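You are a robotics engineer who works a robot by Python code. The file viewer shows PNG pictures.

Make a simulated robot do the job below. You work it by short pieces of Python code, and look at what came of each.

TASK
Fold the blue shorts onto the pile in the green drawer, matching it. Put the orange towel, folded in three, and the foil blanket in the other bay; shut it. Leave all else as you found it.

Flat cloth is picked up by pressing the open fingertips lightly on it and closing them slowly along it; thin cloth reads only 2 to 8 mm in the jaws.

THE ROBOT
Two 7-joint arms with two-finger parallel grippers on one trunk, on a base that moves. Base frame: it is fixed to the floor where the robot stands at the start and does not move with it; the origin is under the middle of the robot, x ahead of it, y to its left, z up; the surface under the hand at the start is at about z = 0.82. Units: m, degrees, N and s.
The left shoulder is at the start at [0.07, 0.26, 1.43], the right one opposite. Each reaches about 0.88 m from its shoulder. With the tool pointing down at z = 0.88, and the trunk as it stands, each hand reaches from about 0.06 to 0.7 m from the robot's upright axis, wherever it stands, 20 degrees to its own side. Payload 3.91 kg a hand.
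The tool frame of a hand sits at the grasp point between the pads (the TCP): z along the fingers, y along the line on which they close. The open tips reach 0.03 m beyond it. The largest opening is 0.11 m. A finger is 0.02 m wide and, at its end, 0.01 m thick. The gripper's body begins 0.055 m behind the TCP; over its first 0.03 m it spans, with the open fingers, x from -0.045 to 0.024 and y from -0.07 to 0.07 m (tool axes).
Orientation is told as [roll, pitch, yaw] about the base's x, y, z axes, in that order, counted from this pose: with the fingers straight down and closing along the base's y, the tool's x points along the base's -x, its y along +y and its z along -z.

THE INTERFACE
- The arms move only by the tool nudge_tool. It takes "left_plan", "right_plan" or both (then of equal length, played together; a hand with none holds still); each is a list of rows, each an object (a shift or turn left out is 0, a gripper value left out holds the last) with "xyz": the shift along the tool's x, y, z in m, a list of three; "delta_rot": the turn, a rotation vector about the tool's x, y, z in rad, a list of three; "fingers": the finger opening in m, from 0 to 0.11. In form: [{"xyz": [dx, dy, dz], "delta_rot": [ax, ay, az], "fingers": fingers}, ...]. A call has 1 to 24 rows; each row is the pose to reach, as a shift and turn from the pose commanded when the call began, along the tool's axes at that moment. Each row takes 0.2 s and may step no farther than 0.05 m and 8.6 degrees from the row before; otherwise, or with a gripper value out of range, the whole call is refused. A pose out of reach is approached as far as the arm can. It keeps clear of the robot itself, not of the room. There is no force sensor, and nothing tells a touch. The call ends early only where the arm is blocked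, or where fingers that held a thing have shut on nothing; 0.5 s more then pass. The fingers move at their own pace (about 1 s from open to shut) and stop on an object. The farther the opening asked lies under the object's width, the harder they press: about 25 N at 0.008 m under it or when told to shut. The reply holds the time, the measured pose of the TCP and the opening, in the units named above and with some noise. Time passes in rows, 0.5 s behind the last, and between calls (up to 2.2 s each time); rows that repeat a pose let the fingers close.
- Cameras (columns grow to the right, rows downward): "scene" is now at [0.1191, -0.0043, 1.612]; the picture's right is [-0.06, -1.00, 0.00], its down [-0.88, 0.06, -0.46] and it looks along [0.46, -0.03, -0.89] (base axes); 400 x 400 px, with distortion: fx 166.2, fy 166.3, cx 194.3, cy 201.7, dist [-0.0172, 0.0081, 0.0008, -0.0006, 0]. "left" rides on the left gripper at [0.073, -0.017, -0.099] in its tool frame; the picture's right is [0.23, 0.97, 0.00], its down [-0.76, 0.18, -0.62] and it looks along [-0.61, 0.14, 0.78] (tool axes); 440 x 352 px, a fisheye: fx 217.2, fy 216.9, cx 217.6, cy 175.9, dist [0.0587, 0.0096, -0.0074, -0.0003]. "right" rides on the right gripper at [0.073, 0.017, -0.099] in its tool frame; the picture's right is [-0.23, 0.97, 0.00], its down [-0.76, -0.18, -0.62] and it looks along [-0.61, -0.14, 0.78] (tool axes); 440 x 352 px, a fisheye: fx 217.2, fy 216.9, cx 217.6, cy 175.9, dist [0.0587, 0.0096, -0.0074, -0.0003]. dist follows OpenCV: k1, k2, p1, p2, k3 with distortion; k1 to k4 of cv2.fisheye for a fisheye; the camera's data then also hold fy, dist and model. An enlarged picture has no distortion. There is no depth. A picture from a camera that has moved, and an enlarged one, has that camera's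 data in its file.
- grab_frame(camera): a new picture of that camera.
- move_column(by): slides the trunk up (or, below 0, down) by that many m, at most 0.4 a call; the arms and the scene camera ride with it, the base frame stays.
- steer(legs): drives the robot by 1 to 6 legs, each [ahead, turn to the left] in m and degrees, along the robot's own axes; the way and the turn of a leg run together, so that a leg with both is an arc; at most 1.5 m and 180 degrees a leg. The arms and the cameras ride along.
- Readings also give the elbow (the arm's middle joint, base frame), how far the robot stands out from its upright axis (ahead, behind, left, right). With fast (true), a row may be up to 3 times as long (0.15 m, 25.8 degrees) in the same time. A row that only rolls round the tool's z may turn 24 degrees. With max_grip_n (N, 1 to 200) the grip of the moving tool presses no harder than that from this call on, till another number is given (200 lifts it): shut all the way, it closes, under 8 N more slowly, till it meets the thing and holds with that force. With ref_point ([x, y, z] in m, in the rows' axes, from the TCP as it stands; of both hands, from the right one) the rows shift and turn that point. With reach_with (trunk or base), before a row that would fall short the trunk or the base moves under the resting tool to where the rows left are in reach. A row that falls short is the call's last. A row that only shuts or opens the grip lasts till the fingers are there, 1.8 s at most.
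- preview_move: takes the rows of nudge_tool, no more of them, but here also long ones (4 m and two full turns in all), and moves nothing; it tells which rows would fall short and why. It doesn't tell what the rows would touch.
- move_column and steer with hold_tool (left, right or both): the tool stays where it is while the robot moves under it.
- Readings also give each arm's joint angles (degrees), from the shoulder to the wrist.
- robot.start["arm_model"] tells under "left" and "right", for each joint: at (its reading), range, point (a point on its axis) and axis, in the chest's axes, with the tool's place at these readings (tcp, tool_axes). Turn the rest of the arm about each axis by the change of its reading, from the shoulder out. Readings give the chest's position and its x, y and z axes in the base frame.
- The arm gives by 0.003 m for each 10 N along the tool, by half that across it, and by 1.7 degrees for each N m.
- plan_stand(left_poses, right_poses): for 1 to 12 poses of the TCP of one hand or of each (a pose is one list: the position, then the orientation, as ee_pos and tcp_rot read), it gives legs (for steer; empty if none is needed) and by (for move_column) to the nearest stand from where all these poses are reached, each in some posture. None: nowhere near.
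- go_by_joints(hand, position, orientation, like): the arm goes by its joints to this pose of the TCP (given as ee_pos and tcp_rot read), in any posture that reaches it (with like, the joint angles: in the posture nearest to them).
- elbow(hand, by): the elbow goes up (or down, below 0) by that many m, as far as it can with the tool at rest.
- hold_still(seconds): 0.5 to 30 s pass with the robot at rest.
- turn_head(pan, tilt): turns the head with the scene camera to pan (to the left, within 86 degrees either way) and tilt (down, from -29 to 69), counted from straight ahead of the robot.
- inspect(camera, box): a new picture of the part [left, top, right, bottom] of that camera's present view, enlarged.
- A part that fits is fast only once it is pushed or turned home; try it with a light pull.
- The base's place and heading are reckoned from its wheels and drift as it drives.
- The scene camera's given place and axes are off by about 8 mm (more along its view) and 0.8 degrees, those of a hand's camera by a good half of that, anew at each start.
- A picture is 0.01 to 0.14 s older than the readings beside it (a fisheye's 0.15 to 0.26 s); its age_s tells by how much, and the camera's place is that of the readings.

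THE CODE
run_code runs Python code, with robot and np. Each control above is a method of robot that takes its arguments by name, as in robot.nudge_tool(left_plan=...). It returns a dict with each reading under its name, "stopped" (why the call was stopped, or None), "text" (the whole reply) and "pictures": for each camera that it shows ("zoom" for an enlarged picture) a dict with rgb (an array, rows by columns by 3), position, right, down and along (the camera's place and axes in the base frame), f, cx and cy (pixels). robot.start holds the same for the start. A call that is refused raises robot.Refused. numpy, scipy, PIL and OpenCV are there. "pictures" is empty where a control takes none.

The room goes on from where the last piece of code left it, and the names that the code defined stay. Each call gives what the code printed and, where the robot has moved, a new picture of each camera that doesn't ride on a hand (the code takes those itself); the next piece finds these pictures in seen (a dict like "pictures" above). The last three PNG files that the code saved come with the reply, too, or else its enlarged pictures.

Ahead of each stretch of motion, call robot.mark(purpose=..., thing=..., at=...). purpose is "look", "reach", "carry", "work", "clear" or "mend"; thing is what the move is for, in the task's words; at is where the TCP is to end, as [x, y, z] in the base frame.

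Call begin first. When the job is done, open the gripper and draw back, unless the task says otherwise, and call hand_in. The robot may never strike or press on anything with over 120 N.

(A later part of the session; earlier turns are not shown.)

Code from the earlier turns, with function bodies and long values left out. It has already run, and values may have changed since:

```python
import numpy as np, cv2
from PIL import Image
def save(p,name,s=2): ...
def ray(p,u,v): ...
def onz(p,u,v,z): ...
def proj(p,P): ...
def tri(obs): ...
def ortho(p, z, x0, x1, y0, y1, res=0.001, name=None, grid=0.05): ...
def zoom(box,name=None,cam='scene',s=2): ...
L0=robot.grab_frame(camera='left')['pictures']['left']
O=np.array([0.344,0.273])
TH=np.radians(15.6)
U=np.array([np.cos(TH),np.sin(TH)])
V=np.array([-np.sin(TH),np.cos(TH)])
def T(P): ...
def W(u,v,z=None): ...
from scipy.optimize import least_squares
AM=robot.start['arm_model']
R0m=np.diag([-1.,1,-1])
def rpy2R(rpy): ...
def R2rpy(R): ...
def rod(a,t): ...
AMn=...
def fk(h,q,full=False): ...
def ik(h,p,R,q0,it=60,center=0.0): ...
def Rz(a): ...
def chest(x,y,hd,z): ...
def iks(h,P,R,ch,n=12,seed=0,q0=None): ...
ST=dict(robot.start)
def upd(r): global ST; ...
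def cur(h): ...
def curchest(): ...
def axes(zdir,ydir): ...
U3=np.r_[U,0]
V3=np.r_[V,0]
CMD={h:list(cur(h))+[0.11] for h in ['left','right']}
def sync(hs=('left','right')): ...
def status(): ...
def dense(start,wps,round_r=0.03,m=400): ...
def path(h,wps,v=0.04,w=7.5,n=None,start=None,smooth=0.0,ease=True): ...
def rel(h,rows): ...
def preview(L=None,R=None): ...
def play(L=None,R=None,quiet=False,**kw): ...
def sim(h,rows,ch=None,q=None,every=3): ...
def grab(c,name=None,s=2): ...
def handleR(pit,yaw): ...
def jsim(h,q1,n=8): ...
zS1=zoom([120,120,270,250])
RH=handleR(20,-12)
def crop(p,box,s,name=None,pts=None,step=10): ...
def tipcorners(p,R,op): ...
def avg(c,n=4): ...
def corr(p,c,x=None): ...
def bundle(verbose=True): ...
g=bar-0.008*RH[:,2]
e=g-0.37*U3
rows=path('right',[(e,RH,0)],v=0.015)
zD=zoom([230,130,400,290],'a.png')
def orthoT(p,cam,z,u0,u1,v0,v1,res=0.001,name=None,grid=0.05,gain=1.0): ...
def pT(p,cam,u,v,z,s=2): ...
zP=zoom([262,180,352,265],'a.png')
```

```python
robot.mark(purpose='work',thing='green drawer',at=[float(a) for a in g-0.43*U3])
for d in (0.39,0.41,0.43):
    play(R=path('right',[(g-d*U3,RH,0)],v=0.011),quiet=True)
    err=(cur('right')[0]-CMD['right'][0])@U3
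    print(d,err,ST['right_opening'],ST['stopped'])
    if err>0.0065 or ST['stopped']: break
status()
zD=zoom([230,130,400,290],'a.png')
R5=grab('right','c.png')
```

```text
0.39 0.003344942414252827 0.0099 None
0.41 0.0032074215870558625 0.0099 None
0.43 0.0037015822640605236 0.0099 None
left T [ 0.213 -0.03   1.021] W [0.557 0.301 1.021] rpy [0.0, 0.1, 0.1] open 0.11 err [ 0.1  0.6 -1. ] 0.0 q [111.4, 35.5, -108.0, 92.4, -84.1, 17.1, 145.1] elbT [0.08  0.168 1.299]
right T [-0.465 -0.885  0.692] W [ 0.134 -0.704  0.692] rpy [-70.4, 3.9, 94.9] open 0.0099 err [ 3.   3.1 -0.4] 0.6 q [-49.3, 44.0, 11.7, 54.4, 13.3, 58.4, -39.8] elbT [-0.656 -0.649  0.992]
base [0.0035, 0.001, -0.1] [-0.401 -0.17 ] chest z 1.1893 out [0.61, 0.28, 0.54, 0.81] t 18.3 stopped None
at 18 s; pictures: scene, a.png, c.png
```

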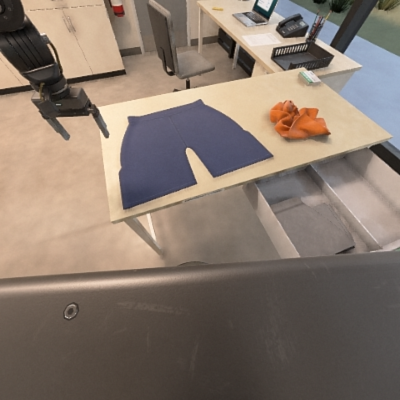

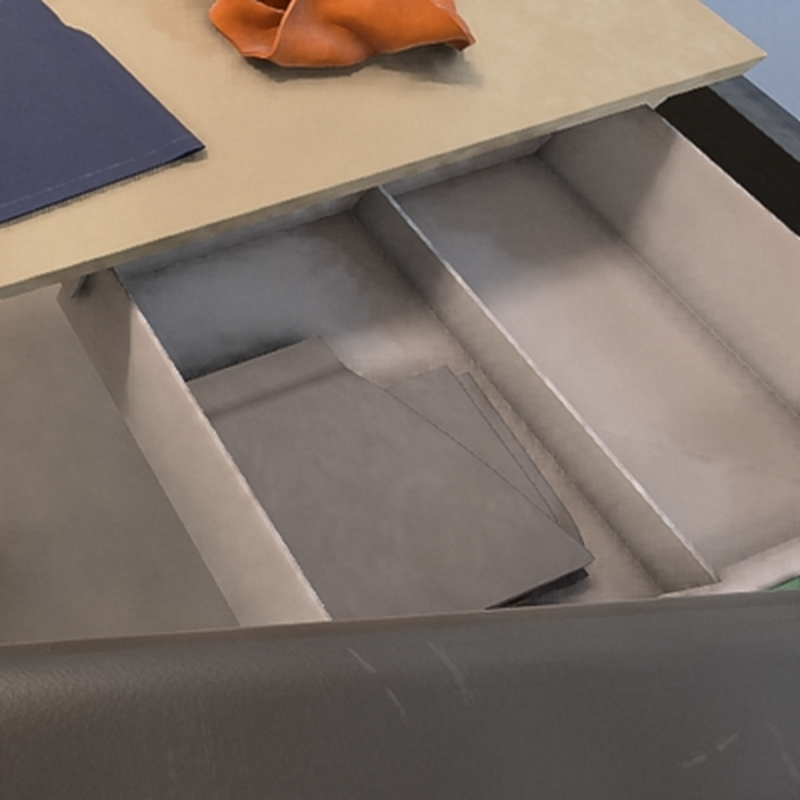

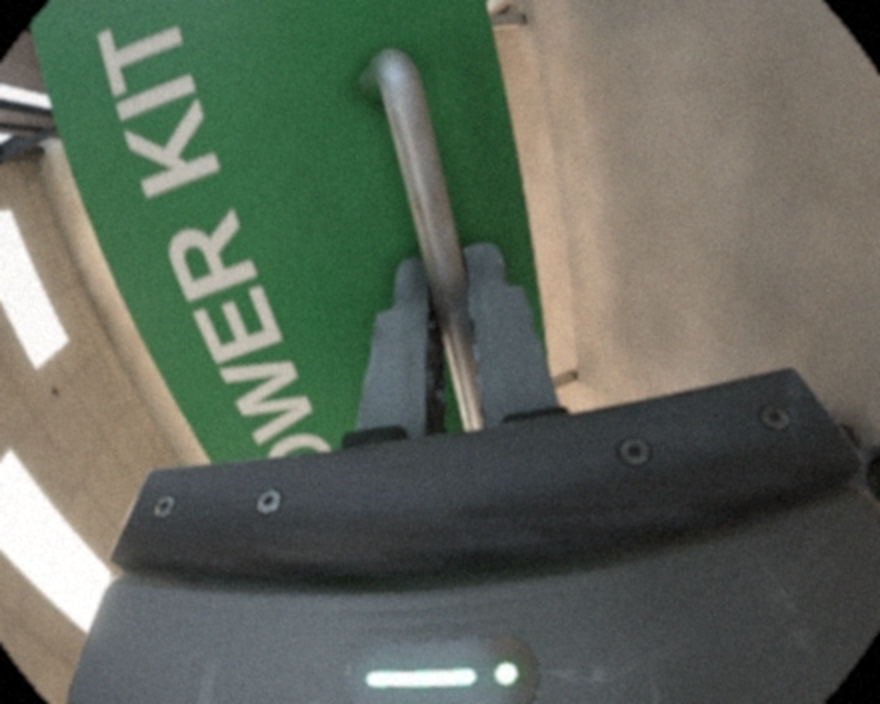

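```python
AL=np.radians(3.7); C0=np.array([0.046,-0.367]); av=np.array([np.cos(AL),np.sin(AL)]); bv=np.array([-np.sin(AL),np.cos(AL)])
def SH(a,b,z):
    q=C0+a*av+b*bv; return W(q[0],q[1],z)
def toolR(yawT,pitch=0,roll=0):
    # yawT: table-frame yaw; pitch>0 fingers lean forward (about closing axis); roll>0 fingers lean to the left
    return Rz(15.6+yawT)@rod(np.array([1.,0,0]),np.radians(roll))@rod(np.array([0,1.,0]),np.radians(-pitch))@R0m
def pose6(p,R): return [float(a) for a in p]+[float(a) for a in R2rpy(R)]
def legsto(r):
    x,y,h=ST['robot x, y, heading']; h=np.radians(h)
    for a,t in r['legs']:
        t=np.radians(t)
        if abs(t)<1e-6: x+=a*np.cos(h); y+=a*np.sin(h)
        else: x+=a/t*(np.sin(h+t)-np.sin(h)); y-=a/t*(np.cos(h+t)-np.cos(h))
        h+=t
    return T([x,y]),round(np.degrees(h)-15.6,1)
for pit in (0,20):
  Lp=[pose6(SH(0.44,b,z),toolR(3.7,pit,rl)) for b,z,rl in [(0.175,0.85,0),(0,0.97,0),(-0.175,0.86,15)]]
  Rp=[pose6(SH(0.06,b,z),toolR(3.7,0,rl)) for b,z,rl in [(0.28,0.85,0),(0,1.05,0),(-0.28,0.86,15)]]
  r=robot.plan_stand(left_poses=Lp,right_poses=Rp); print(r['text'][:400]); 
  if r.get('legs') is not None: print(legsto(r))
```

```text
legs: None
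by: None
legs: None
by: None
at 18 s; pictures: scene
```

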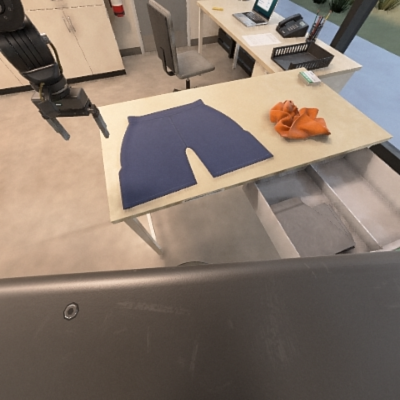

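```python
zLeg=zoom([100,190,220,290],'a.png')
zRoom=zoom([0,20,200,280],'b.png')
```

```text
at 18 s; pictures: a.png, b.png
```

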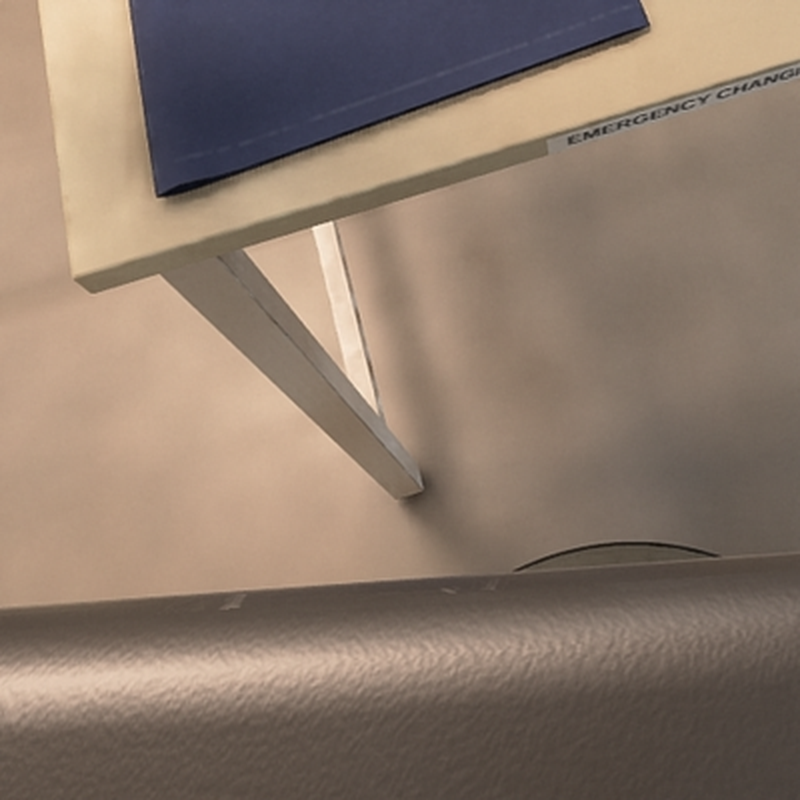

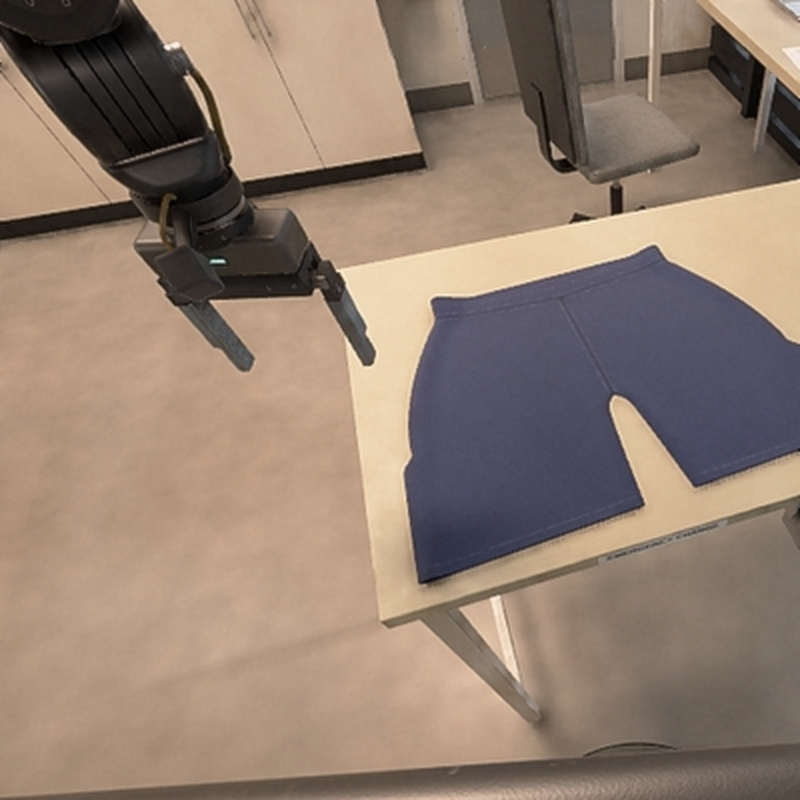

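```python
for uv in [(398,499),(421,491),(424,483)]: print('leg foot',pT(zLeg,'scene',*uv,0.0))
for z in (0.1,0.15,0.2): print('bar',pT(zLeg,'scene',322,225,z),pT(zLeg,'scene',372,400,z))
for z in (0.15,0.25,0.35):
    P=np.array([onz(corr(zLeg,'scene'),u/2,v/2,z)[:2] for u,v in [(515,570),(560,550),(620,542),(670,545),(720,556)]])
    A=np.c_[2*P,np.ones(len(P))]; s=np.linalg.lstsq(A,(P**2).sum(1),rcond=None)[0]; print(z,np.round(P,3).tolist(),'centre',s[:2],'r',np.sqrt(s[2]+s[0]**2+s[1]**2))
# reach tables
def best(h,P,R,u,v,hd,z,n=5):
    b=W(u,v); s=iks(h,P,R,chest(b[0],b[1],15.6+hd,z),n=n)
    return int(s[0][0]) if s else None
for (u,v,hd) in [(0.28,0.30,-90),(0.0,0.31,-70),(-0.15,0.26,-60)]:
  for z in (1.2,1.3):
    for d in (0.15,0.25):
      o=[]
      for h,a,b in (('left',0.455,0.17),('right',0.04,0.285)):
        o.append([best(h,SH(a,bb,zz),toolR(-86.3,pt),u,v,hd,z) for bb,zz,pt in [(b,0.85,0),(d+0.05,0.85+b,0),(d-b,0.86,0),(d-b,0.86,-20)]])
      print(u,v,hd,z,d,o)
```

```text
leg foot [ 0.021 -0.026  0.   ]
leg foot [ 0.021 -0.054  0.   ]
leg foot [ 0.028 -0.06   0.   ]
bar [ 0.348 -0.028  0.1  ] [ 0.114 -0.037  0.1  ]
bar [ 0.322 -0.035  0.15 ] [ 0.098 -0.044  0.15 ]
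bar [ 0.297 -0.042  0.2  ] [ 0.082 -0.05   0.2  ]
0.15 [[0.265, 0.104], [0.282, 0.057], [0.286, -0.006], [0.279, -0.057], [0.265, -0.108]] centre [ 0.00892843 -0.00050617] r 0.2773058086470487
0.25 [[0.253, 0.095], [0.269, 0.052], [0.272, -0.005], [0.266, -0.052], [0.254, -0.099]] centre [ 0.01843418 -0.00051738] r 0.25426345109935833
0.35 [[0.242, 0.086], [0.255, 0.047], [0.259, -0.005], [0.253, -0.048], [0.242, -0.09]] centre [ 0.02793994 -0.00052858] r 0.23122109355166903
0.28 0.3 -90 1.2 0.15 [[None, None, 4, None], [None, 3, None, None]]
0.28 0.3 -90 1.2 0.25 [[None, None, 2, 2], [None, None, 4, None]]
0.28 0.3 -90 1.3 0.15 [[10, None, 18, None], [3, None, None, None]]
0.28 0.3 -90 1.3 0.25 [[10, None, 15, 3], [3, 2, 17, None]]
0.0 0.31 -70 1.2 0.15 [[10, 2, None, None], [2, 4, None, None]]
0.0 0.31 -70 1.2 0.25 [[10, 2, 5, None], [2, 16, 2, None]]
0.0 0.31 -70 1.3 0.15 [[19, 3, None, None], [12, 12, None, None]]
0.0 0.31 -70 1.3 0.25 [[19, 2, None, None], [12, 16, None, None]]
-0.15 0.26 -60 1.2 0.15 [[14, 2, None, None], [6, 22, None, None]]
-0.15 0.26 -60 1.2 0.25 [[14, 3, None, None], [6, 8, 2, None]]
-0.15 0.26 -60 1.3 0.15 [[None, 4, None, None], [8, 6, None, None]]
-0.15 0.26 -60 1.3 0.25 [[None, 3, None, None], [8, 9, 6, None]]
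at 18 s; pictures: none, as the robot has not moved
```

```python
def rodv(a,t):
    K=np.array([[0,-a[2],a[1]],[a[2],0,-a[0]],[-a[1],a[0],0]]); return np.eye(3)+np.sin(t)[:,None,None]*K+(1-np.cos(t))[:,None,None]*(K@K)
Z0={h:fk(h,np.zeros(7),True) for h in AM}
print(np.round(Z0['left'][3],2),np.round(Z0['left'][1],2)); print(np.round(Z0['right'][3],2),np.round(Z0['right'][1],2))
def sample(h,N=1500000,seed=0):
    rs=np.random.RandomState(seed); m=AMn[h]; _,_,pts,axs=Z0[h]
    q=m['rng'][:4,0]+rs.rand(N,4)*(m['rng'][:4,1]-m['rng'][:4,0])
    R=np.tile(np.eye(3),(N,1,1)); t=np.zeros((N,3))
    for i in range(4):
        if i==3: el=R@pts[3]+t
        Ri=rodv(axs[i],np.radians(q[:,i])); ti=pts[i]-Ri@pts[i]
        t=np.einsum('nij,nj->ni',R,ti)+t; R=R@Ri
    w=R@pts[4]+t
    return dict(q=q.astype('f4'),R=R.astype('f4'),el=el.astype('f4'),w=w.astype('f4'))
SM={h:sample(h) for h in AM}
def boxd(P,lo,hi): return np.linalg.norm(np.maximum(0,np.maximum(np.array(lo)-P,P-np.array(hi))),axis=-1)
def cloud(h,zd):
    s=SM[h]; _,_,pts,axs=Z0[h]; m=AMn[h]; zd=np.array(zd,float)
    d=np.einsum('nji,j->ni',s['R'],zd)
    a5,a6=axs[4],axs[5]; f=np.array([0,0,-1.]); c=np.cross(a6,f)
    s6=np.clip((d@a5)/(c@a5),-1,1); n5=np.cross(a5,f)
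    q5=np.arctan((d@n5)/(d@f+1e-9)); c6=(d@f)*np.cos(q5)+(d@n5)*np.sin(q5); q6=np.arctan2(s6,c6)
    l=np.cos(q5)[:,None]*f+np.sin(q5)[:,None]*n5
    w2=s['w']+0.078*np.einsum('nij,nj->ni',s['R'],l); tcp=w2+0.19*zd
    q=np.c_[s['q'],np.degrees(q5),np.degrees(q6)]
    mg=np.minimum(q-m['rng'][:6,0],m['rng'][:6,1]-q).min(1)
    cl=np.min([boxd(P,[-0.12,-0.15,-0.25],[0.135,0.15,0.1]) for P in (s['el'],s['w'],(s['el']+s['w'])/2,w2)],0)
    ok=(mg>0)&(cl>0.06)
    return tcp[ok],q[ok],mg[ok],s['el'][ok]
def reachmap(h,zd,dz):
    tcp,q,mg,el=cloud(h,zd) if not isinstance(zd,tuple) else zd
    k=np.abs(tcp[:,2]+dz)<0.015
    xs=np.arange(0.85,0.05,-0.05); ys=np.arange(0.6,-0.35,-0.1)
    print('dz',dz,'   y:',' '.join('%4.1f'%y for y in ys))
    for x in xs:
        kk=k&(np.abs(tcp[:,0]-x)<0.012); row=[]
        for y in ys:
            k3=kk&(np.abs(tcp[:,1]-y)<0.025); row.append('%4d'%mg[k3].max() if k3.any() else '   .')
        print('x %.2f      '%x,' '.join(row))
cl=cloud('left',[0,0,-1])
for dz in (0.3,0.4,0.5,0.58): reachmap('left',cl,dz)
```

```text
[[ 0. -1. -0.]
 [ 1. -0.  0.]
 [-0. -0.  1.]
 [-0. -1.  0.]
 [ 1. -0.  0.]
 [-0. -1.  0.]
 [-0.  0.  1.]] [[-1.  0.  0.]
 [ 0.  1. -0.]
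 [-0. -0. -1.]]
[[ 0. -1. -0.]
 [-1.  0. -0.]
 [ 0.  0. -1.]
 [-0. -1. -0.]
 [-1.  0. -0.]
 [-0. -1. -0.]
 [ 0.  0. -1.]] [[-1.  0.  0.]
 [ 0.  1.  0.]
 [-0.  0. -1.]]
dz 0.3    y:  0.6  0.5  0.4  0.3  0.2  0.1  0.0 -0.1 -0.2 -0.3
x 0.85          .    .    .    .    .    .    .    .    .    .
x 0.80          .    .    .    .    .    .    .    .    .    .
x 0.75          .    .   10    .    3    .    .    .    .    .
x 0.70          .   18   13   19   13   13    4    .    .    .
x 0.65         18   15   17   17   19   19    7    .    .    .
x 0.60         16   21   16   20   19   15   15    .    .    .
x 0.55         22   23   19   22   22   15   17    3    .    .
x 0.50         15   26   13   21   22   15   16    7    .    .
x 0.45         23   21   17   19   15   13   19   10    .    .
x 0.40         27   23   15   15   18   22   18    5    .    .
x 0.35         34   24   13    7    6   12   17    4    .    .
x 0.30         32   18    5    .    .    5   13    3    .    .
x 0.25         29   12    .    .    .    .    8    .    .    .
x 0.20         26    8    .    .    .    .    2    .    .    .
x 0.15         21    4    .    .    .    .    .    .    .    .
x 0.10         19    2    .    .    .    .    .    .    .    .
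dz 0.4    y:  0.6  0.5  0.4  0.3  0.2  0.1  0.0 -0.1 -0.2 -0.3
x 0.85          .    .    .    .    .    .    .    .    .    .
x 0.80          .    .    .    .    .    .    .    .    .    .
x 0.75          .    .    .    .    .    .    .    .    .    .
x 0.70          .    2   26   19   22   10    .    .    .    .
x 0.65          .   27   20   21   22   18    5    .    .    .
x 0.60         18   23   17   24   23   16   14    .    .    .
x 0.55         22   24   25   10   16   23   17    1    .    .
x 0.50         23   25   22   24   25   25   20    6    .    .
x 0.45         22   24   24   24   22   20   17    8    .    .
x 0.40         24   24   20   18   21   24   10    2    .    .
x 0.35         24   24   18   18   16   13   17    4    .    .
x 0.30         35   22   15    8    7   14   12    1    .    .
x 0.25         35   21    9    0    3   10   10    .    .    .
x 0.20         33   17    4    .    .    4    3    .    .    .
x 0.15         30   14    0    .    .    .    .    .    .    .
x 0.10         27   12    .    .    .    .    .    .    .    .
dz 0.5    y:  0.6  0.5  0.4  0.3  0.2  0.1  0.0 -0.1 -0.2 -0.3
x 0.85          .    .    .    .    .    .    .    .    .    .
x 0.80          .    .    .    .    .    .    .    .    .    .
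x 0.75          .    .    .    .    .    .    .    .    .    .
x 0.70          .    .    .    .    .    .    .    .    .    .
x 0.65          .    6   23   30   26   16    .    .    .    .
x 0.60         14   28   28   25   28   22   11    .    .    .
x 0.55         33   29   30   29   26   23   14    1    .    .
x 0.50         33   31   30   27   23   20   16    5    .    .
x 0.45         34   27   30   27   23   21   20    8    .    .
x 0.40         34   32   29   24   22   24   11    9    .    .
x 0.35         36   33   25   24   21   14   16   11    .    .
x 0.30         40   36   29   23   19   18   15    9    0    .
x 0.25         45   34   23   19   15   18   13    9    0    .
x 0.20         46   32   20   14   14   13    7    8    4    .
x 0.15         42   28   17   11   11   13    8    8    6    .
x 0.10         42   25   15    9   10   14    7    9    3    .
dz 0.58    y:  0.6  0.5  0.4  0.3  0.2  0.1  0.0 -0.1 -0.2 -0.3
x 0.85          .    .    .    .    .    .    .    .    .    .
x 0.80          .    .    .    .    .    .    .    .    .    .
x 0.75          .    .    .    .    .    .    .    .    .    .
x 0.70          .    .    .    .    .    .    .    .    .    .
x 0.65          .    .    .    .    .    .    .    .    .    .
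x 0.60          .   14   30   31   27   21    .    .    .    .
x 0.55          .   38   31   33   31   24   10    .    .    .
x 0.50         36   36   33   31   30   27   17    1    .    .
x 0.45         40   38   35   32   30   18   19    5    .    .
x 0.40         42   38   30   34   29   26   22   10    .    .
x 0.35         45   43   40   37   30   24   19   12    .    .
x 0.30         49   49   42   31   30   20   19   11    0    .
x 0.25         55   49   38   33   26   22   21   13    0    .
x 0.20         55   45   34   29   29   19   23   19    4    .
x 0.15         57   43   31   28   27   23   23   19    1    .
x 0.10         54   40   30   25   26   29   18   17    .    .
at 18 s; pictures: none, as the robot has not moved
```

```python
def stance(u,v,hd,z):
    b=W(u,v); return chest(b[0],b[1],15.6+hd,z)
def track(h,poses,q0,it=40):
    # poses: list of (P,R,chest); returns min margin, list of q
    m=AMn[h]; q=np.array(q0,float); qs=[]; mg=99
    for P,R,(c,Rc) in poses:
        q,ep,er=ik(h,Rc.T@(P-c),Rc.T@R,q,it=it,center=0.1)
        if ep>0.003 or er>1.5: return -1,qs
        qs.append(q); mg=min(mg,np.minimum(q-m['rng'][:,0],m['rng'][:,1]-q).min())
    return mg,qs
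HD=-86.3
def foldR(h,lean):  # closing axis along the robot's x, camera outboard; lean>0: fingers lean forward
    return Rz(15.6+HD)@rod(np.array([0,1.,0]),np.radians(-lean))@Rz(-90 if h=='left' else 90)@R0m
d=0.24
for zc in (1.25,1.3,1.35):
  A=stance(0.26,0.49,HD,zc); B=stance(0.273,0.30,HD,zc)
  for h,a,w in (('left',0.46,0.195),('right',0.04,0.312)):
    g0=w-0.045; L=w-0.08
    key=[(g0,0.97,15,A),(g0,0.85,0,A),(g0+d,0.88,10,A),(d+0.6*L,0.86+0.6*L,30,A),(d+0.6*L-0.19,0.86+0.6*L,30,B),(d-0.7*L,0.86+0.5*L,15,B),(d-L,0.87,0,B),(d-L-0.06,0.87,10,B)]
    poses=[]
    for k0,k1 in zip(key[:-1],key[1:]):
        if k0[3] is not k1[3]: continue
        for s in np.linspace(0,1,4):
            b,z,l=[k0[i]+(k1[i]-k0[i])*s for i in range(3)]; poses.append((SH(a,b,z),foldR(h,l),k0[3]))
    out=[]
    for mg,q0 in iks(h,poses[0][0],poses[0][1],A,n=14):
        m2,qs=track(h,poses,q0); out.append((round(m2),len(qs),np.round(qs[0]).tolist() if qs else None,np.round(qs[-1]).tolist() if qs else None))
    out.sort(key=lambda a:(-a[0],-a[1])); print(zc,h,out[0],out[-1])
```

```text
1.25 left (2, 24, [93.0, 16.0, -103.0, 62.0, -70.0, -3.0, 47.0], [87.0, 22.0, -111.0, 86.0, -63.0, -10.0, 63.0]) (-1, 6, [53.0, -10.0, 19.0, 65.0, -64.0, -111.0, -37.0], [37.0, -11.0, 15.0, 74.0, -48.0, -113.0, -51.0])
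1.25 right (2, 24, [100.0, 31.0, -112.0, 102.0, -67.0, -9.0, 70.0], [84.0, 11.0, -112.0, 42.0, -62.0, 7.0, 35.0]) (2, 24, [93.0, 32.0, -99.0, 100.0, -76.0, -13.0, 67.0], [84.0, 11.0, -112.0, 42.0, -62.0, 7.0, 35.0])
1.3 left (-1, 18, [44.0, -4.0, -2.0, 71.0, -13.0, -101.0, -73.0], [15.0, -1.0, -11.0, 108.0, 0.0, -113.0, -79.0]) (-1, 3, [76.0, 15.0, -70.0, 52.0, -80.0, -29.0, 30.0], [78.0, -3.0, -114.0, 14.0, -67.0, 17.0, 25.0])
1.3 right (8, 24, [93.0, 31.0, -110.0, 99.0, -65.0, -14.0, 67.0], [78.0, 7.0, -110.0, 30.0, -59.0, 8.0, 29.0]) (8, 24, [84.0, 32.0, -94.0, 97.0, -76.0, -20.0, 63.0], [78.0, 7.0, -110.0, 30.0, -59.0, 8.0, 29.0])
1.35 left (-1, 3, [84.0, 14.0, -106.0, 55.0, -61.0, -5.0, 43.0], [75.0, -5.0, -141.0, 19.0, -48.0, 35.0, 47.0]) (-1, 3, [96.0, -21.0, 144.0, 64.0, 34.0, 14.0, 126.0], [78.0, -10.0, 141.0, 27.0, 42.0, 34.0, 139.0])
1.35 right (11, 24, [85.0, 30.0, -108.0, 94.0, -63.0, -19.0, 62.0], [73.0, -0.0, -134.0, 19.0, -45.0, 26.0, 41.0]) (4, 24, [28.0, -13.0, 22.0, 95.0, -54.0, -111.0, -57.0], [46.0, -1.0, -4.0, 39.0, -5.0, -76.0, -82.0])
at 18 s; pictures: none, as the robot has not moved
```

```python
def margin(h,q): m=AMn[h]; return np.minimum(q-m['rng'][:,0],m['rng'][:,1]-q)
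def opt(h,P,R,ch,q0,steps=12):
    c,Rc=ch; p=Rc.T@(P-c); Rl=Rc.T@R
    q,ep,er=ik(h,p,Rl,q0)
    if ep>0.002 or er>1: return q,-1
    cost=lambda q: np.sum(np.exp(-margin(h,q)/8))
    st=8.
    for k in range(steps):
        pc,Rc_,pts,axs=fk(h,q,True); J=np.vstack([np.cross(axs,pc-pts).T,0.3*axs.T]); nv=np.linalg.svd(J)[2][-1]
        sg=1 if cost(q+0.2*nv)<cost(q-0.2*nv) else -1
        q2,ep,er=ik(h,p,Rl,q+sg*st*nv,it=10)
        if ep<0.002 and er<1 and cost(q2)<cost(q): q=q2
        else:
            st/=2
            if st<1.5: break
    return q,margin(h,q).min()
Q2=np.array([85,25,-110,80,-62,-5,50.])
for zc in (1.25,1.29,1.33):
  A=stance(0.26,0.45,HD,zc); B=stance(0.27,0.30,HD,zc)
  for h,a,w in (('left',0.46,0.195),('right',0.04,0.312)):
    g0=w-0.045; L=w-0.08
    key=[(g0,0.97,20,A),(g0,0.85,0,A),(g0+d,0.88,15,A),(d+0.6*L,0.86+0.6*L,35,A),(d+0.6*L-0.15,0.86+0.6*L,30,B),(d-0.7*L,0.86+0.5*L,15,B),(d-L,0.87,0,B),(d-L,0.87,-15,B),(d-L-0.06,0.87,5,B)]
    q=Q2; o=[]
    for b,z,l,chh in key:
        qq,mg=opt(h,SH(a,b,z),foldR(h,l),chh,q); o.append((round(float((chh[1].T@(SH(a,b,z)-chh[0]))[0]),2),round(mg)))
        if mg>0: q=qq
    print(zc,h,o)
```

```text
1.25 left [(0.65, 26), (0.65, 22), (0.41, 15), (0.49, 16), (0.49, 18), (0.49, 23), (0.53, 24), (0.53, 21), (0.59, 25)]
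1.25 right [(0.53, 24), (0.53, 24), (0.29, -1), (0.42, -1), (0.42, -1), (0.57, 24), (0.64, 23), (0.64, -1), (0.7, 21)]
1.29 left [(0.65, 27), (0.65, 23), (0.41, 20), (0.49, 20), (0.49, 22), (0.49, 24), (0.53, 25), (0.53, 21), (0.59, 26)]
1.29 right [(0.53, 24), (0.53, 25), (0.29, -1), (0.42, -1), (0.42, -1), (0.57, 25), (0.64, 23), (0.64, -1), (0.7, 12)]
1.33 left [(0.65, 28), (0.65, 19), (0.41, 23), (0.49, 23), (0.49, 24), (0.49, 26), (0.53, 26), (0.53, 22), (0.59, 28)]
1.33 right [(0.53, 26), (0.53, 27), (0.29, 7), (0.42, 3), (0.42, 4), (0.57, 26), (0.64, 24), (0.64, -1), (0.7, -1)]
at 18 s; pictures: none, as the robot has not moved
```

```python
for zc,uA,vA,d in ((1.3,0.27,0.47,0.21),(1.32,0.27,0.46,0.21),(1.3,0.20,0.47,0.21),(1.3,0.34,0.47,0.21)):
  A=stance(uA,vA,HD,zc); B=stance(uA+0.011,0.30,HD,zc); dd=vA-0.30
  for h,a,w in (('left',0.46,0.195),('right',0.04,0.312)):
    g0=w-0.045; L=w-0.08; b1=d+(0.09 if h=='left' else 0.03); z1=0.85+(0.06 if h=='left' else 0.15)
    key=[(g0,0.97,20,A),(g0,0.85,0,A),(g0+d,0.87,0,A),(g0+d,0.87,15,A),(b1,z1,25,A),(b1-dd,z1,25,B),(d-L,0.87,0,B),(d-L-0.06,0.87,10,B)]
    q=Q2; o=[]
    for b,z,l,chh in key:
        qq,mg=opt(h,SH(a,b,z),foldR(h,l),chh,q); o.append((round(float((chh[1].T@(SH(a,b,z)-chh[0]))[0]),2),round(mg)))
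        if mg>0: q=qq
    print(zc,uA,h,o)
p0=CMD['right'][0]
rows=[[p0,RH,0.04]]+path('right',[(p0-0.035*U3+[0,0,0.008],RH,0.045),(p0-0.05*U3+[0,0,0.10],handleR(45,-12),0.06)],start=[p0,RH,0.04],smooth=0.6,v=0.035)
preview(R=rows); sim('right',rows)
```

```text
1.3 0.27 left [(0.67, 28), (0.67, 7), (0.46, 25), (0.46, 24), (0.52, 25), (0.52, 25), (0.56, 25), (0.62, 27)]
1.3 0.27 right [(0.55, 26), (0.55, 26), (0.34, 17), (0.34, 10), (0.58, 26), (0.58, 26), (0.67, 18), (0.73, -1)]
1.32 0.27 left [(0.66, 28), (0.66, 11), (0.45, 25), (0.45, 25), (0.51, 26), (0.51, 26), (0.56, 25), (0.62, 28)]
1.32 0.27 right [(0.54, 26), (0.54, 27), (0.33, 19), (0.33, 12), (0.57, 27), (0.57, 27), (0.67, 12), (0.73, -1)]
1.3 0.2 left [(0.68, 29), (0.68, 9), (0.47, 25), (0.47, 27), (0.53, 28), (0.52, 28), (0.56, 25), (0.62, 29)]
1.3 0.2 right [(0.56, 25), (0.56, 25), (0.35, 20), (0.35, 14), (0.59, 25), (0.58, 25), (0.68, 5), (0.74, -1)]
1.3 0.34 left [(0.67, 26), (0.67, -1), (0.46, 24), (0.46, 23), (0.52, 23), (0.52, 23), (0.55, 25), (0.61, 26)]
1.3 0.34 right [(0.55, 26), (0.55, 26), (0.34, 17), (0.34, 10), (0.58, 27), (0.58, 27), (0.67, 22), (0.73, 4)]
every row is in reach
0 [-49.  44.  12.  54.  14.  58. -40.] mg 17 0.0 0.0 elb [-0.656 -0.647  0.992]
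3 [-64.  43.  30.  67.  -7.  50. -52.] mg 2 0.0 0.0 elb [-0.699 -0.637  1.048]
6 [-63.  35.  66.  81. -57.  20. -72.] mg 3 0.0 0.0 elb [-0.719 -0.6    1.043]
at 18 s; pictures: scene
```

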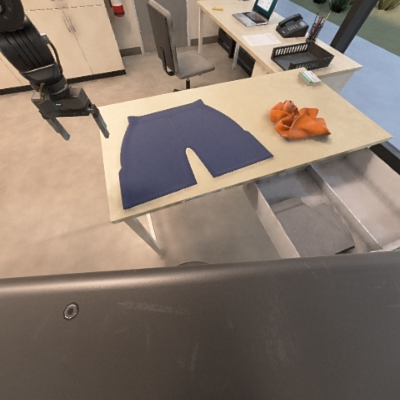

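```python
for uv in [(800,418),(855,328),(822,440)]: print('frame on floor',pT(L0,'left',*uv,0.0))
e=p0-0.04*U3+[0,0,0.01]
robot.mark(purpose='clear',thing='green drawer handle',at=[float(a) for a in e+[0,0,0.24]])
rows=[[p0+0.004*U3,RH,0.04]]+path('right',[(e,RH,0.07)],start=[p0,RH,0.04],v=0.02)
play(R=rows,quiet=True)
r=upd(robot.move_column(by=0.24)); sync(); status()
zD2=zoom([215,160,375,275],'a.png')
Lx=grab('left','b.png'); Rx=grab('right','c.png')
```

```text
frame on floor [1.512 1.683 0.   ]
frame on floor [0.973 1.7   0.   ]
frame on floor [1.726 1.999 0.   ]
left T [ 0.213 -0.03   1.261] W [0.557 0.301 1.261] rpy [0.0, 0.1, 0.1] open 0.11 err [0. 0. 0.] 0.0 q [111.7, 35.5, -108.6, 92.5, -83.7, 17.3, 145.1] elbT [0.08  0.168 1.541]
right T [-0.508 -0.888  0.943] W [ 0.093 -0.719  0.943] rpy [-70.4, 3.9, 94.6] open 0.0702 err [0. 0. 0.] 0.0 q [-51.5, 42.8, 17.3, 49.9, 7.2, 64.9, -43.6] elbT [-0.665 -0.642  1.237]
base [0.0035, 0.001, -0.1] [-0.401 -0.17 ] chest z 1.4293 out [0.61, 0.28, 0.53, 0.83] t 23.3 stopped None
at 23 s; pictures: scene, a.png, b.png, c.png
```

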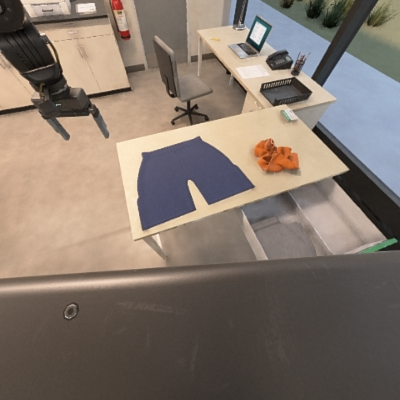

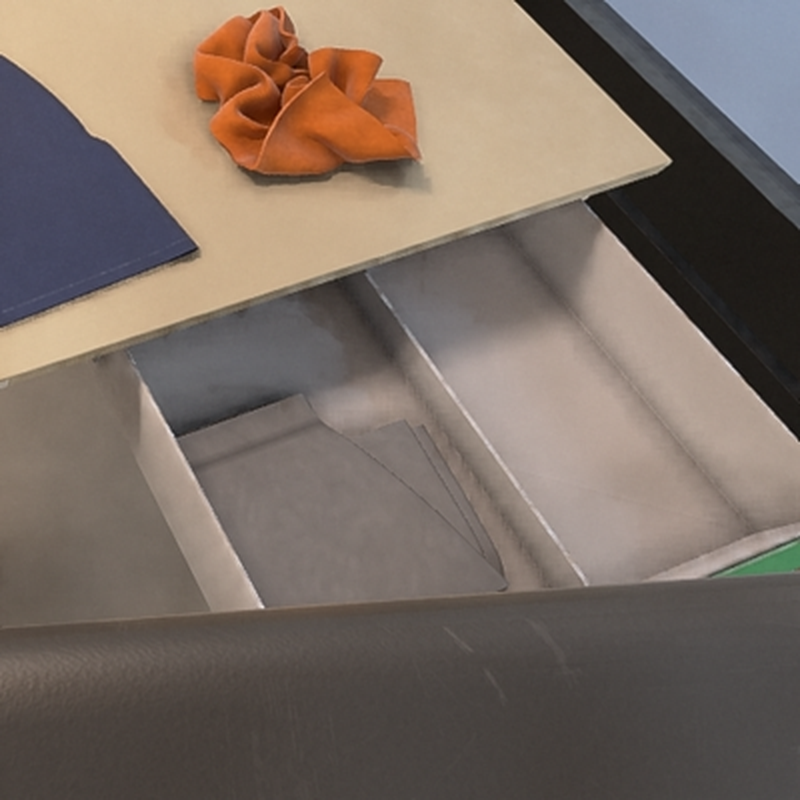

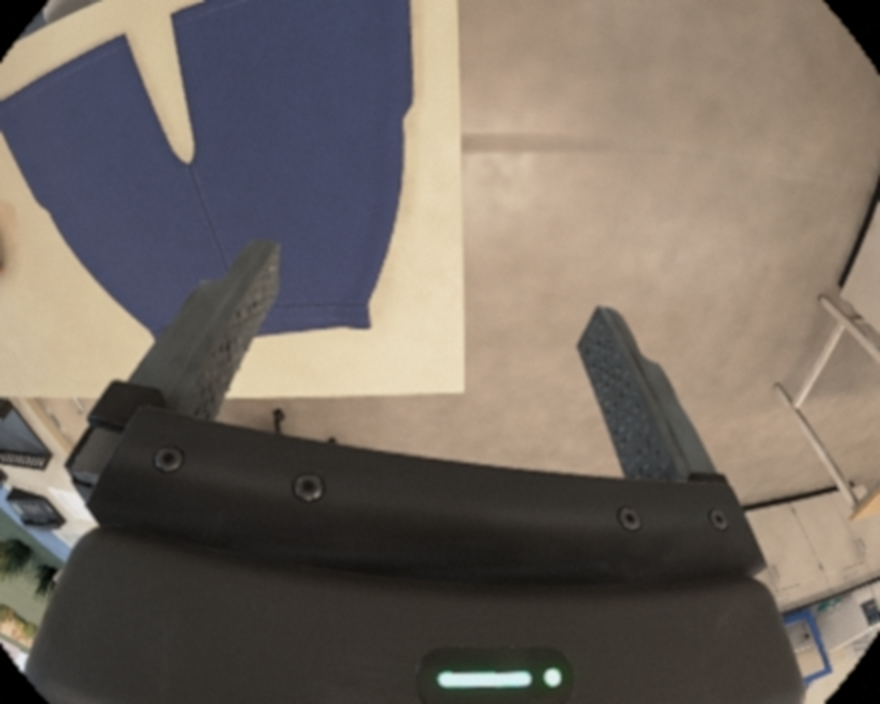

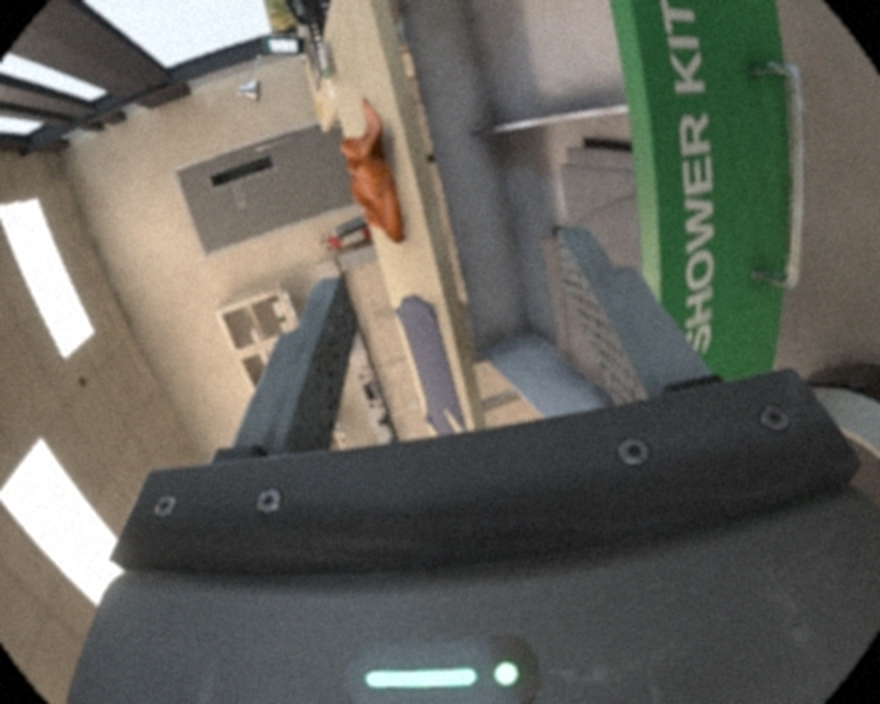

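```python
def tri2(obs):
    X,res=tri([(corr(p,c),u/2,v/2) for c,p,u,v in obs]); return T(X),res
print('waist corner',tri2([('scene',zD,322,337),('scene',zD2,302,394)]))
print('hem corner',tri2([('scene',zD,447,365),('scene',zD2,405,420),('right',Rx,562,166)]))
print('hem corner2',tri2([('scene',zD,470,372),('scene',zD2,422,425),('right',Rx,568,148)]))
print('fold corner',tri2([('scene',zD,594,558),('scene',zD2,508,585)]))
for z in (0.72,0.74,0.76): print('div',z,pT(zD,'scene',600,447,z),pT(zD2,'scene',500,465,z),pT(Rx,'right',600,111,z),pT(Rx,'right',495,129,z))
for z in (0.76,0.78,0.8): print('lwall',z,pT(zD,'scene',240,473,z),pT(zD2,'scene',215,515,z),'rwall',pT(zD,'scene',750,193,z),pT(zD2,'scene',700,328,z))
for z in (0.66,0.68): print('rfoot',z,pT(zD,'scene',700,316,z),pT(zD2,'scene',640,385,z))
A=stance(0.28,0.46,HD,1.28); ch=curchest()
PRE={}
for h,a,w in (('left',0.46,0.195),('right',0.04,0.312)):
    P=SH(a,w-0.045+0.04,0.95); R=foldR(h,10)
    qq,mg=opt(h,P,R,A,Q2)
    Pn=ch[1]@(A[1].T@(P-A[0]))+ch[0]; Rn=ch[1]@A[1].T@R
    PRE[h]=(Pn,Rn,qq); print(h,np.round(Pn,3),np.round(R2rpy(Rn)),np.round(qq),mg)
jsim('right',PRE['right'][2])
rowsL=path('left',[(PRE['left'][0],PRE['left'][1],0.07)]); preview(L=rowsL); sim('left',rowsL)
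```

```text
waist corner (array([-0.091, -0.787,  0.685]), array([0.0005, 0.0005]))
hem corner (array([-0.158, -0.886,  0.683]), array([0.0006, 0.0006, 0.0001]))
hem corner2 (array([-0.17 , -0.906,  0.678]), array([0.0009, 0.0013, 0.0005]))
fold corner (array([-0.354, -0.872,  0.691]), array([0.0006, 0.0006]))
div 0.72 [-0.276 -0.921  0.72 ] [-0.244 -0.925  0.72 ] [-0.292 -0.941  0.72 ] [-0.075 -0.943  0.72 ]
div 0.74 [-0.276 -0.898  0.74 ] [-0.245 -0.909  0.74 ] [-0.318 -0.941  0.74 ] [-0.118 -0.942  0.74 ]
div 0.76 [-0.276 -0.875  0.76 ] [-0.246 -0.892  0.76 ] [-0.343 -0.94   0.76 ] [-0.161 -0.942  0.76 ]
lwall 0.76 [-0.198 -0.584  0.76 ] [-0.194 -0.583  0.76 ] rwall [-0.114 -1.217  0.76 ] [-0.186 -1.214  0.76 ]
lwall 0.78 [-0.201 -0.571  0.78 ] [-0.196 -0.574  0.78 ] rwall [-0.12  -1.183  0.78 ] [-0.188 -1.19   0.78 ]
lwall 0.8 [-0.204 -0.558  0.8  ] [-0.198 -0.564  0.8  ] rwall [-0.126 -1.149  0.8  ] [-0.191 -1.166  0.8  ]
rfoot 0.66 [-0.193 -1.199  0.66 ] [-0.212 -1.205  0.66 ]
rfoot 0.68 [-0.196 -1.171  0.68 ] [-0.214 -1.184  0.68 ]
left [0.62  0.173 1.099] [ 10.   0. -90.] [  97.   16. -120.   81.  -59.    2.   66.] 24.969655100682225
right [ 0.503 -0.247  1.099] [-10.  -0.  90.] [ 100.   33. -121.  113.  -61.  -12.   76.] 23.063180104045358
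0.0 tcp [-0.509 -0.889  0.943] tip [-0.482 -0.895  0.933] elb [-0.665 -0.642  1.237]
0.12 tcp [-0.323 -0.802  0.872] tip [-0.294 -0.802  0.864] elb [-0.597 -0.648  1.174]
0.25 tcp [-0.145 -0.687  0.871] tip [-0.117 -0.679  0.866] elb [-0.511 -0.659  1.137]
0.38 tcp [-0.018 -0.56   0.919] tip [ 0.006 -0.543  0.915] elb [-0.417 -0.672  1.129]
0.5 tcp [ 0.041 -0.448  0.979] tip [ 0.058 -0.424  0.973] elb [-0.325 -0.685  1.151]
0.62 tcp [ 0.047 -0.379  1.02 ] tip [ 0.055 -0.353  1.008] elb [-0.244 -0.698  1.203]
0.75 tcp [ 0.03  -0.374  1.037] tip [ 0.033 -0.352  1.017] elb [-0.183 -0.706  1.278]
0.88 tcp [ 0.017 -0.435  1.053] tip [ 0.02  -0.423  1.026] elb [-0.147 -0.71   1.369]
1.0 tcp [ 0.014 -0.544  1.099] tip [ 0.019 -0.545  1.07 ] elb [-0.141 -0.708  1.469]
every row is in reach
0 [ 113.   34. -112.   93.  -80.   18.  143.] mg 4 0.0 0.0 elb [0.079 0.161 1.547]
3 [ 111.   29. -118.   93.  -73.   15.  127.] mg 11 0.0 0.0 elb [0.089 0.128 1.54 ]
6 [ 107.   25. -119.   90.  -68.   10.  110.] mg 16 0.0 0.0 elb [0.099 0.097 1.519]
9 [ 102.   21. -119.   87.  -64.    5.   90.] mg 20 0.0 0.0 elb [0.107 0.07  1.492]
12 [  97.   17. -118.   82.  -61.    2.   69.] mg 23 0.0 0.0 elb [0.11  0.044 1.461]
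13 [  96.   17. -118.   80.  -61.    1.   65.] mg 23 0.0 0.0 elb [0.111 0.041 1.453]
at 23 s; pictures: scene
```

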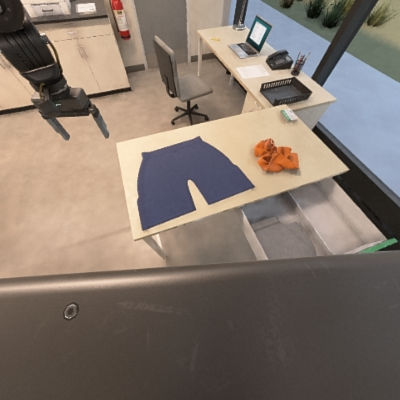

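```python
robot.mark(purpose='reach',thing='blue shorts',at=[float(a) for a in SH(0.04,0.27,0.85)])
rowsR=path('right',[(W(-0.40,-0.87,1.0),RH,0.07),(W(-0.25,-0.83,1.03),handleR(30,0),0.07)],n=len(rowsL),smooth=1.5)
r=preview(L=rowsL,R=rowsR)
if 'every row' in r['text']:
    play(L=rowsL,R=rowsR,quiet=True)
    Ry=grab('right','c.png')
    Pn,Rn,qq=PRE['right']
    try:
        r=upd(robot.go_by_joints(hand='right',position=[float(a) for a in Pn],orientation=[float(a) for a in R2rpy(Rn)],like=[float(a) for a in qq])); sync(['right'])
    except robot.Refused as e: print('refused',e)
    status()
```

```text
every row is in reach
left T [ 0.239 -0.171  1.1  ] W [0.62  0.172 1.1  ] rpy [10.1, 0.0, -90.1] open 0.0711 err [ 0.  -0.4  0.3] 0.1 q [100.7, 14.0, -127.9, 82.4, -52.5, 5.2, 69.9] elbT [0.107 0.027 1.479]
right T [ 0.013 -0.544  1.099] W [ 0.503 -0.248  1.099] rpy [-10.0, -0.1, 90.2] open 0.0702 err [0. 0. 0.] 0.0 q [97.8, 34.5, -117.7, 112.8, -63.5, -12.4, 75.6] elbT [-0.145 -0.712  1.459]
base [0.0035, 0.001, -0.1] [-0.401 -0.17 ] chest z 1.4288 out [0.67, 0.28, 0.41, 0.53] t 32.5 stopped None
at 33 s; pictures: scene, c.png
```

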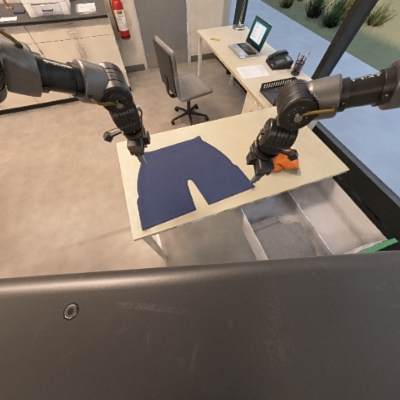

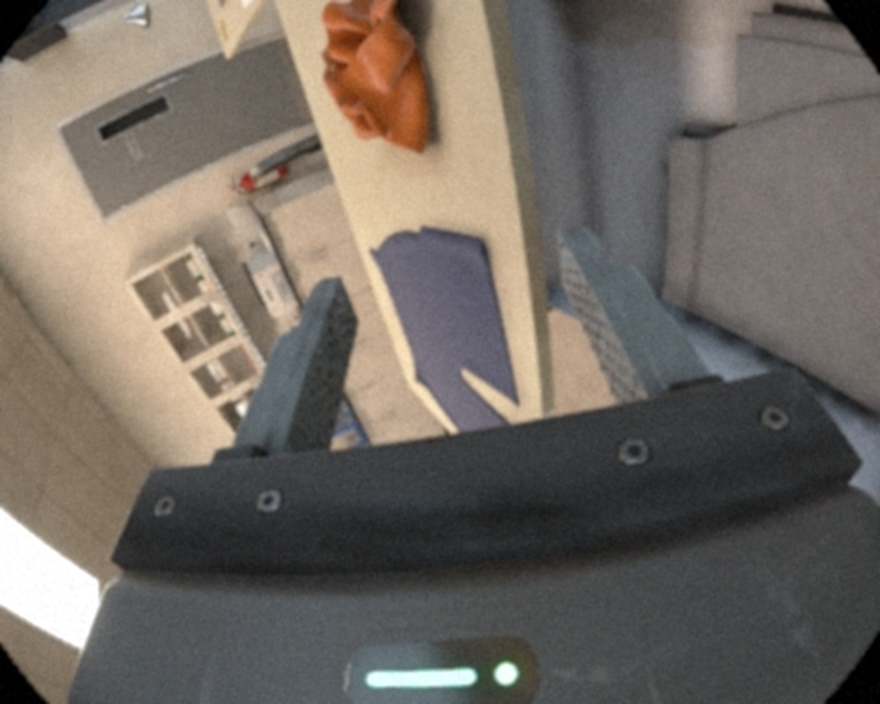

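```python
def pose_T():
    x,y,h=ST['robot x, y, heading']; d=np.array([x,y])-O
    return np.array([d@U,d@V,h-np.degrees(TH)])
def roll(p,legs,n=20):
    x,y,h=p; h=np.radians(h); tr=[]
    for a,t in legs:
        t=np.radians(t)
        for k in range(n):
            x+=a/n*np.cos(h+t/n/2); y+=a/n*np.sin(h+t/n/2); h+=t/n; tr.append((x,y,np.degrees(h)))
    return np.array(tr)
def legclear(tr):
    uu=np.clip(tr[:,0],0.04,0.63); 
    return round(float(min(np.hypot(tr[:,0]-uu,tr[:,1]+0.043).min(),np.hypot(tr[:,0]-uu,tr[:,1]+1.24).min())-0.28-0.027),3)
def solve(mk,x0,goal):
    s=least_squares(lambda x:(roll(pose_T(),mk(x))[-1]-goal)*[1,1,0.01],x0,x_scale=[1 if abs(a)>3 else 0.01 for a in x0])
    legs=[[float(a),float(t)] for a,t in mk(s.x)]; tr=roll(pose_T(),legs)
    print(np.round(legs,3).tolist(),'end',np.round(tr[-1],3),'leg clearance',legclear(tr),'ext',np.round(tr.min(0),2),np.round(tr.max(0),2)); return legs
legs=solve(lambda x:[[0,x[0]],[x[1],x[2]],[0.15,-75]],[105,1.0,-100],[0.28,0.46,HD])
```

```text
[[0.0, 129.599], [1.159, -125.199], [0.15, -75.0]] end [  0.28   0.46 -86.3 ] leg clearance 0.152 ext [ -0.45  -0.17 -86.3 ] [  0.28   0.58 113.9 ]
at 33 s; pictures: none, as the robot has not moved
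```

```python
legs=solve(lambda x:[[0,x[0]],[x[1],x[2]],[0.08,-78]],[105,1.0,-100],[0.28,0.46,HD])
robot.mark(purpose='reach',thing='blue shorts',at=[float(a) for a in SH(0.04,0.27,0.85)])
r=upd(robot.steer(legs=legs)); sync(); status(); print(pose_T())
zE=zoom([100,80,300,270],'a.png')
```

```text
[[0.0, 118.687], [1.095, -111.287], [0.08, -78.0]] end [  0.28   0.46 -86.3 ] leg clearance 0.149 ext [ -0.42  -0.17 -86.3 ] [  0.28   0.52 102.99]
left T [ 0.496 -0.153  1.099] W [0.863 0.259 1.099] rpy [10.1, 0.1, -160.8] open 0.0711 err [0. 0. 0.] 0.0 q [100.5, 14.2, -127.7, 82.3, -52.7, 5.1, 69.7] elbT [0.641 0.037 1.478]
right T [ 0.069 -0.063  1.099] W [0.428 0.231 1.099] rpy [-10.0, -0.1, 19.5] open 0.0702 err [0. 0. 0.] 0.0 q [97.7, 34.5, -117.4, 112.8, -63.8, -12.5, 75.7] elbT [-0.141  0.03   1.459]
base [0.4943, 0.7868, -70.7] [0.283 0.454] chest z 1.4288 out [0.67, 0.28, 0.41, 0.53] t 47.4 stopped None
[  0.28293434   0.45445428 -86.3       ]
at 47 s; pictures: scene, a.png
```

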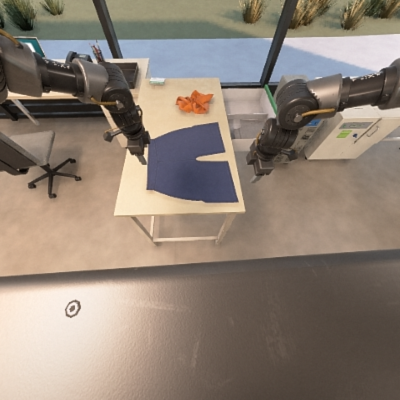

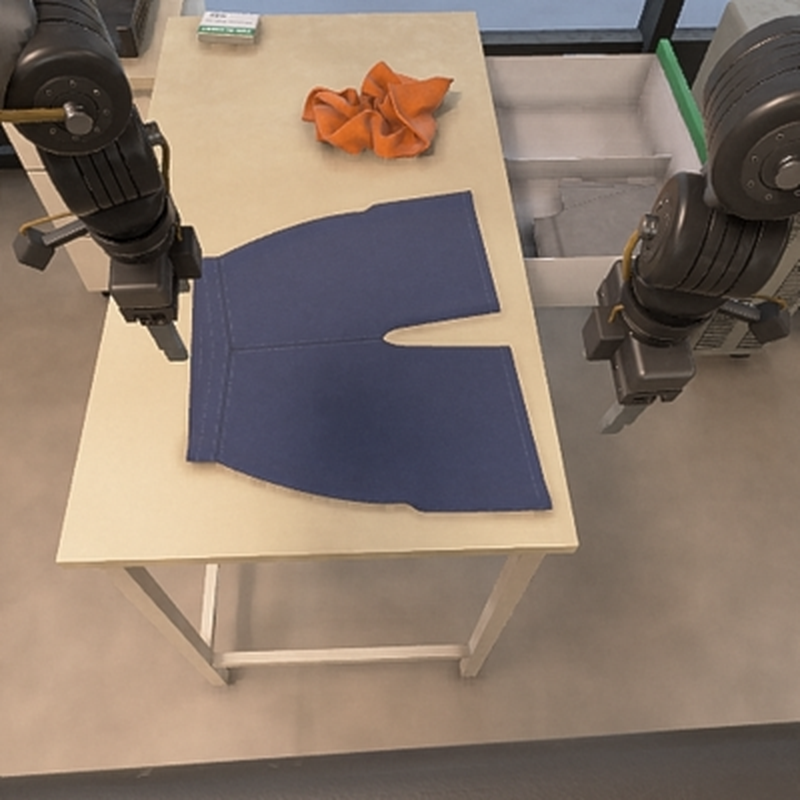

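```python
TC=dict(NL=(-0.004,-0.004),FL=(0.668,-0.003),NR=(-0.004,-1.281),FR=(0.665,-1.282))
def setframe(o,th):
    global O,TH,U,V,U3,V3
    O=np.array(o);TH=th;U=np.array([np.cos(TH),np.sin(TH)]);V=np.array([-np.sin(TH),np.cos(TH)]);U3=np.r_[U,0];V3=np.r_[V,0]
def reloc(obs,z=0.82):
    # obs: (pic,cam,u,v,(tu,tv) or name,weight)
    def f(x):
        e=[]
        for p,c,u,v,t,w in obs:
            t=TC[t] if isinstance(t,str) else t
            P=onz(corr(p,c),u/2,v/2,z if len(t)==2 else t[2])[:2]-x[:2]; q=np.array([P@[np.cos(x[2]),np.sin(x[2])],P@[-np.sin(x[2]),np.cos(x[2])]])
            e+=[w*(q[k]-t[k]) for k in (0,1) if t[k] is not None]
        return np.array(e)
    s=least_squares(f,np.r_[O,TH]); print('shift',np.round(s.x[:2]-O,4),round(np.degrees(s.x[2]-TH),2),'res',np.round(s.fun,4)); setframe(s.x[:2],s.x[2]); print('robot',np.round(pose_T(),3))
def toolR(yawT,pitch=0,roll=0):
    return Rz(np.degrees(TH)+yawT)@rod(np.array([1.,0,0]),np.radians(roll))@rod(np.array([0,1.,0]),np.radians(-pitch))@R0m
def stance(u,v,hd,z):
    b=W(u,v); return chest(b[0],b[1],np.degrees(TH)+hd,z)
def foldR(h,lean): return Rz(np.degrees(TH)+HD)@rod(np.array([0,1.,0]),np.radians(-lean))@Rz(-90 if h=='left' else 90)@R0m
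reloc([(zE,'scene',578,545,'NL',1),(zE,'scene',57,559,'FL',1),(zE,'scene',475,12,'NR',0.4),(zE,'scene',167,16,'FR',0.4)])
for n,uv in dict(hemL=(552,509),hemLi=(509,346),hemRi=(499,311),hemR=(470,190),crotch=(383,337),wL=(186,460),notchL=(410,504)).items(): print(n,pT(zE,'scene',*uv,0.824))
print('stretcher',pT(zE,'scene',340,662,0.12),pT(zE,'scene',468,677,0),pT(zE,'scene',222,684,0))
zM=zoom([240,50,400,200],'b.png')
orthoT(zE,'scene',0.824,-0.05,0.7,-0.75,0.05,res=0.0009,name='a.png')
```

```text
shift [ 0.0331 -0.0053] 1.99 res [ 0.0026  0.0012 -0.0037 -0.0024  0.0014  0.002   0.0012  0.0009]
robot [  0.269   0.459 -88.288]
hemL [ 0.025 -0.054  0.824]
hemLi [ 0.046 -0.332  0.824]
hemRi [ 0.053 -0.403  0.824]
hemR [ 0.07  -0.688  0.824]
crotch [ 0.236 -0.356  0.824]
wL [ 0.514 -0.145  0.824]
notchL [ 0.212 -0.067  0.824]
stretcher [ 0.337 -0.041  0.12 ] [ 0.035 -0.026  0.   ] [ 0.625 -0.029  0.   ]
at 47 s; pictures: b.png, a.png
```

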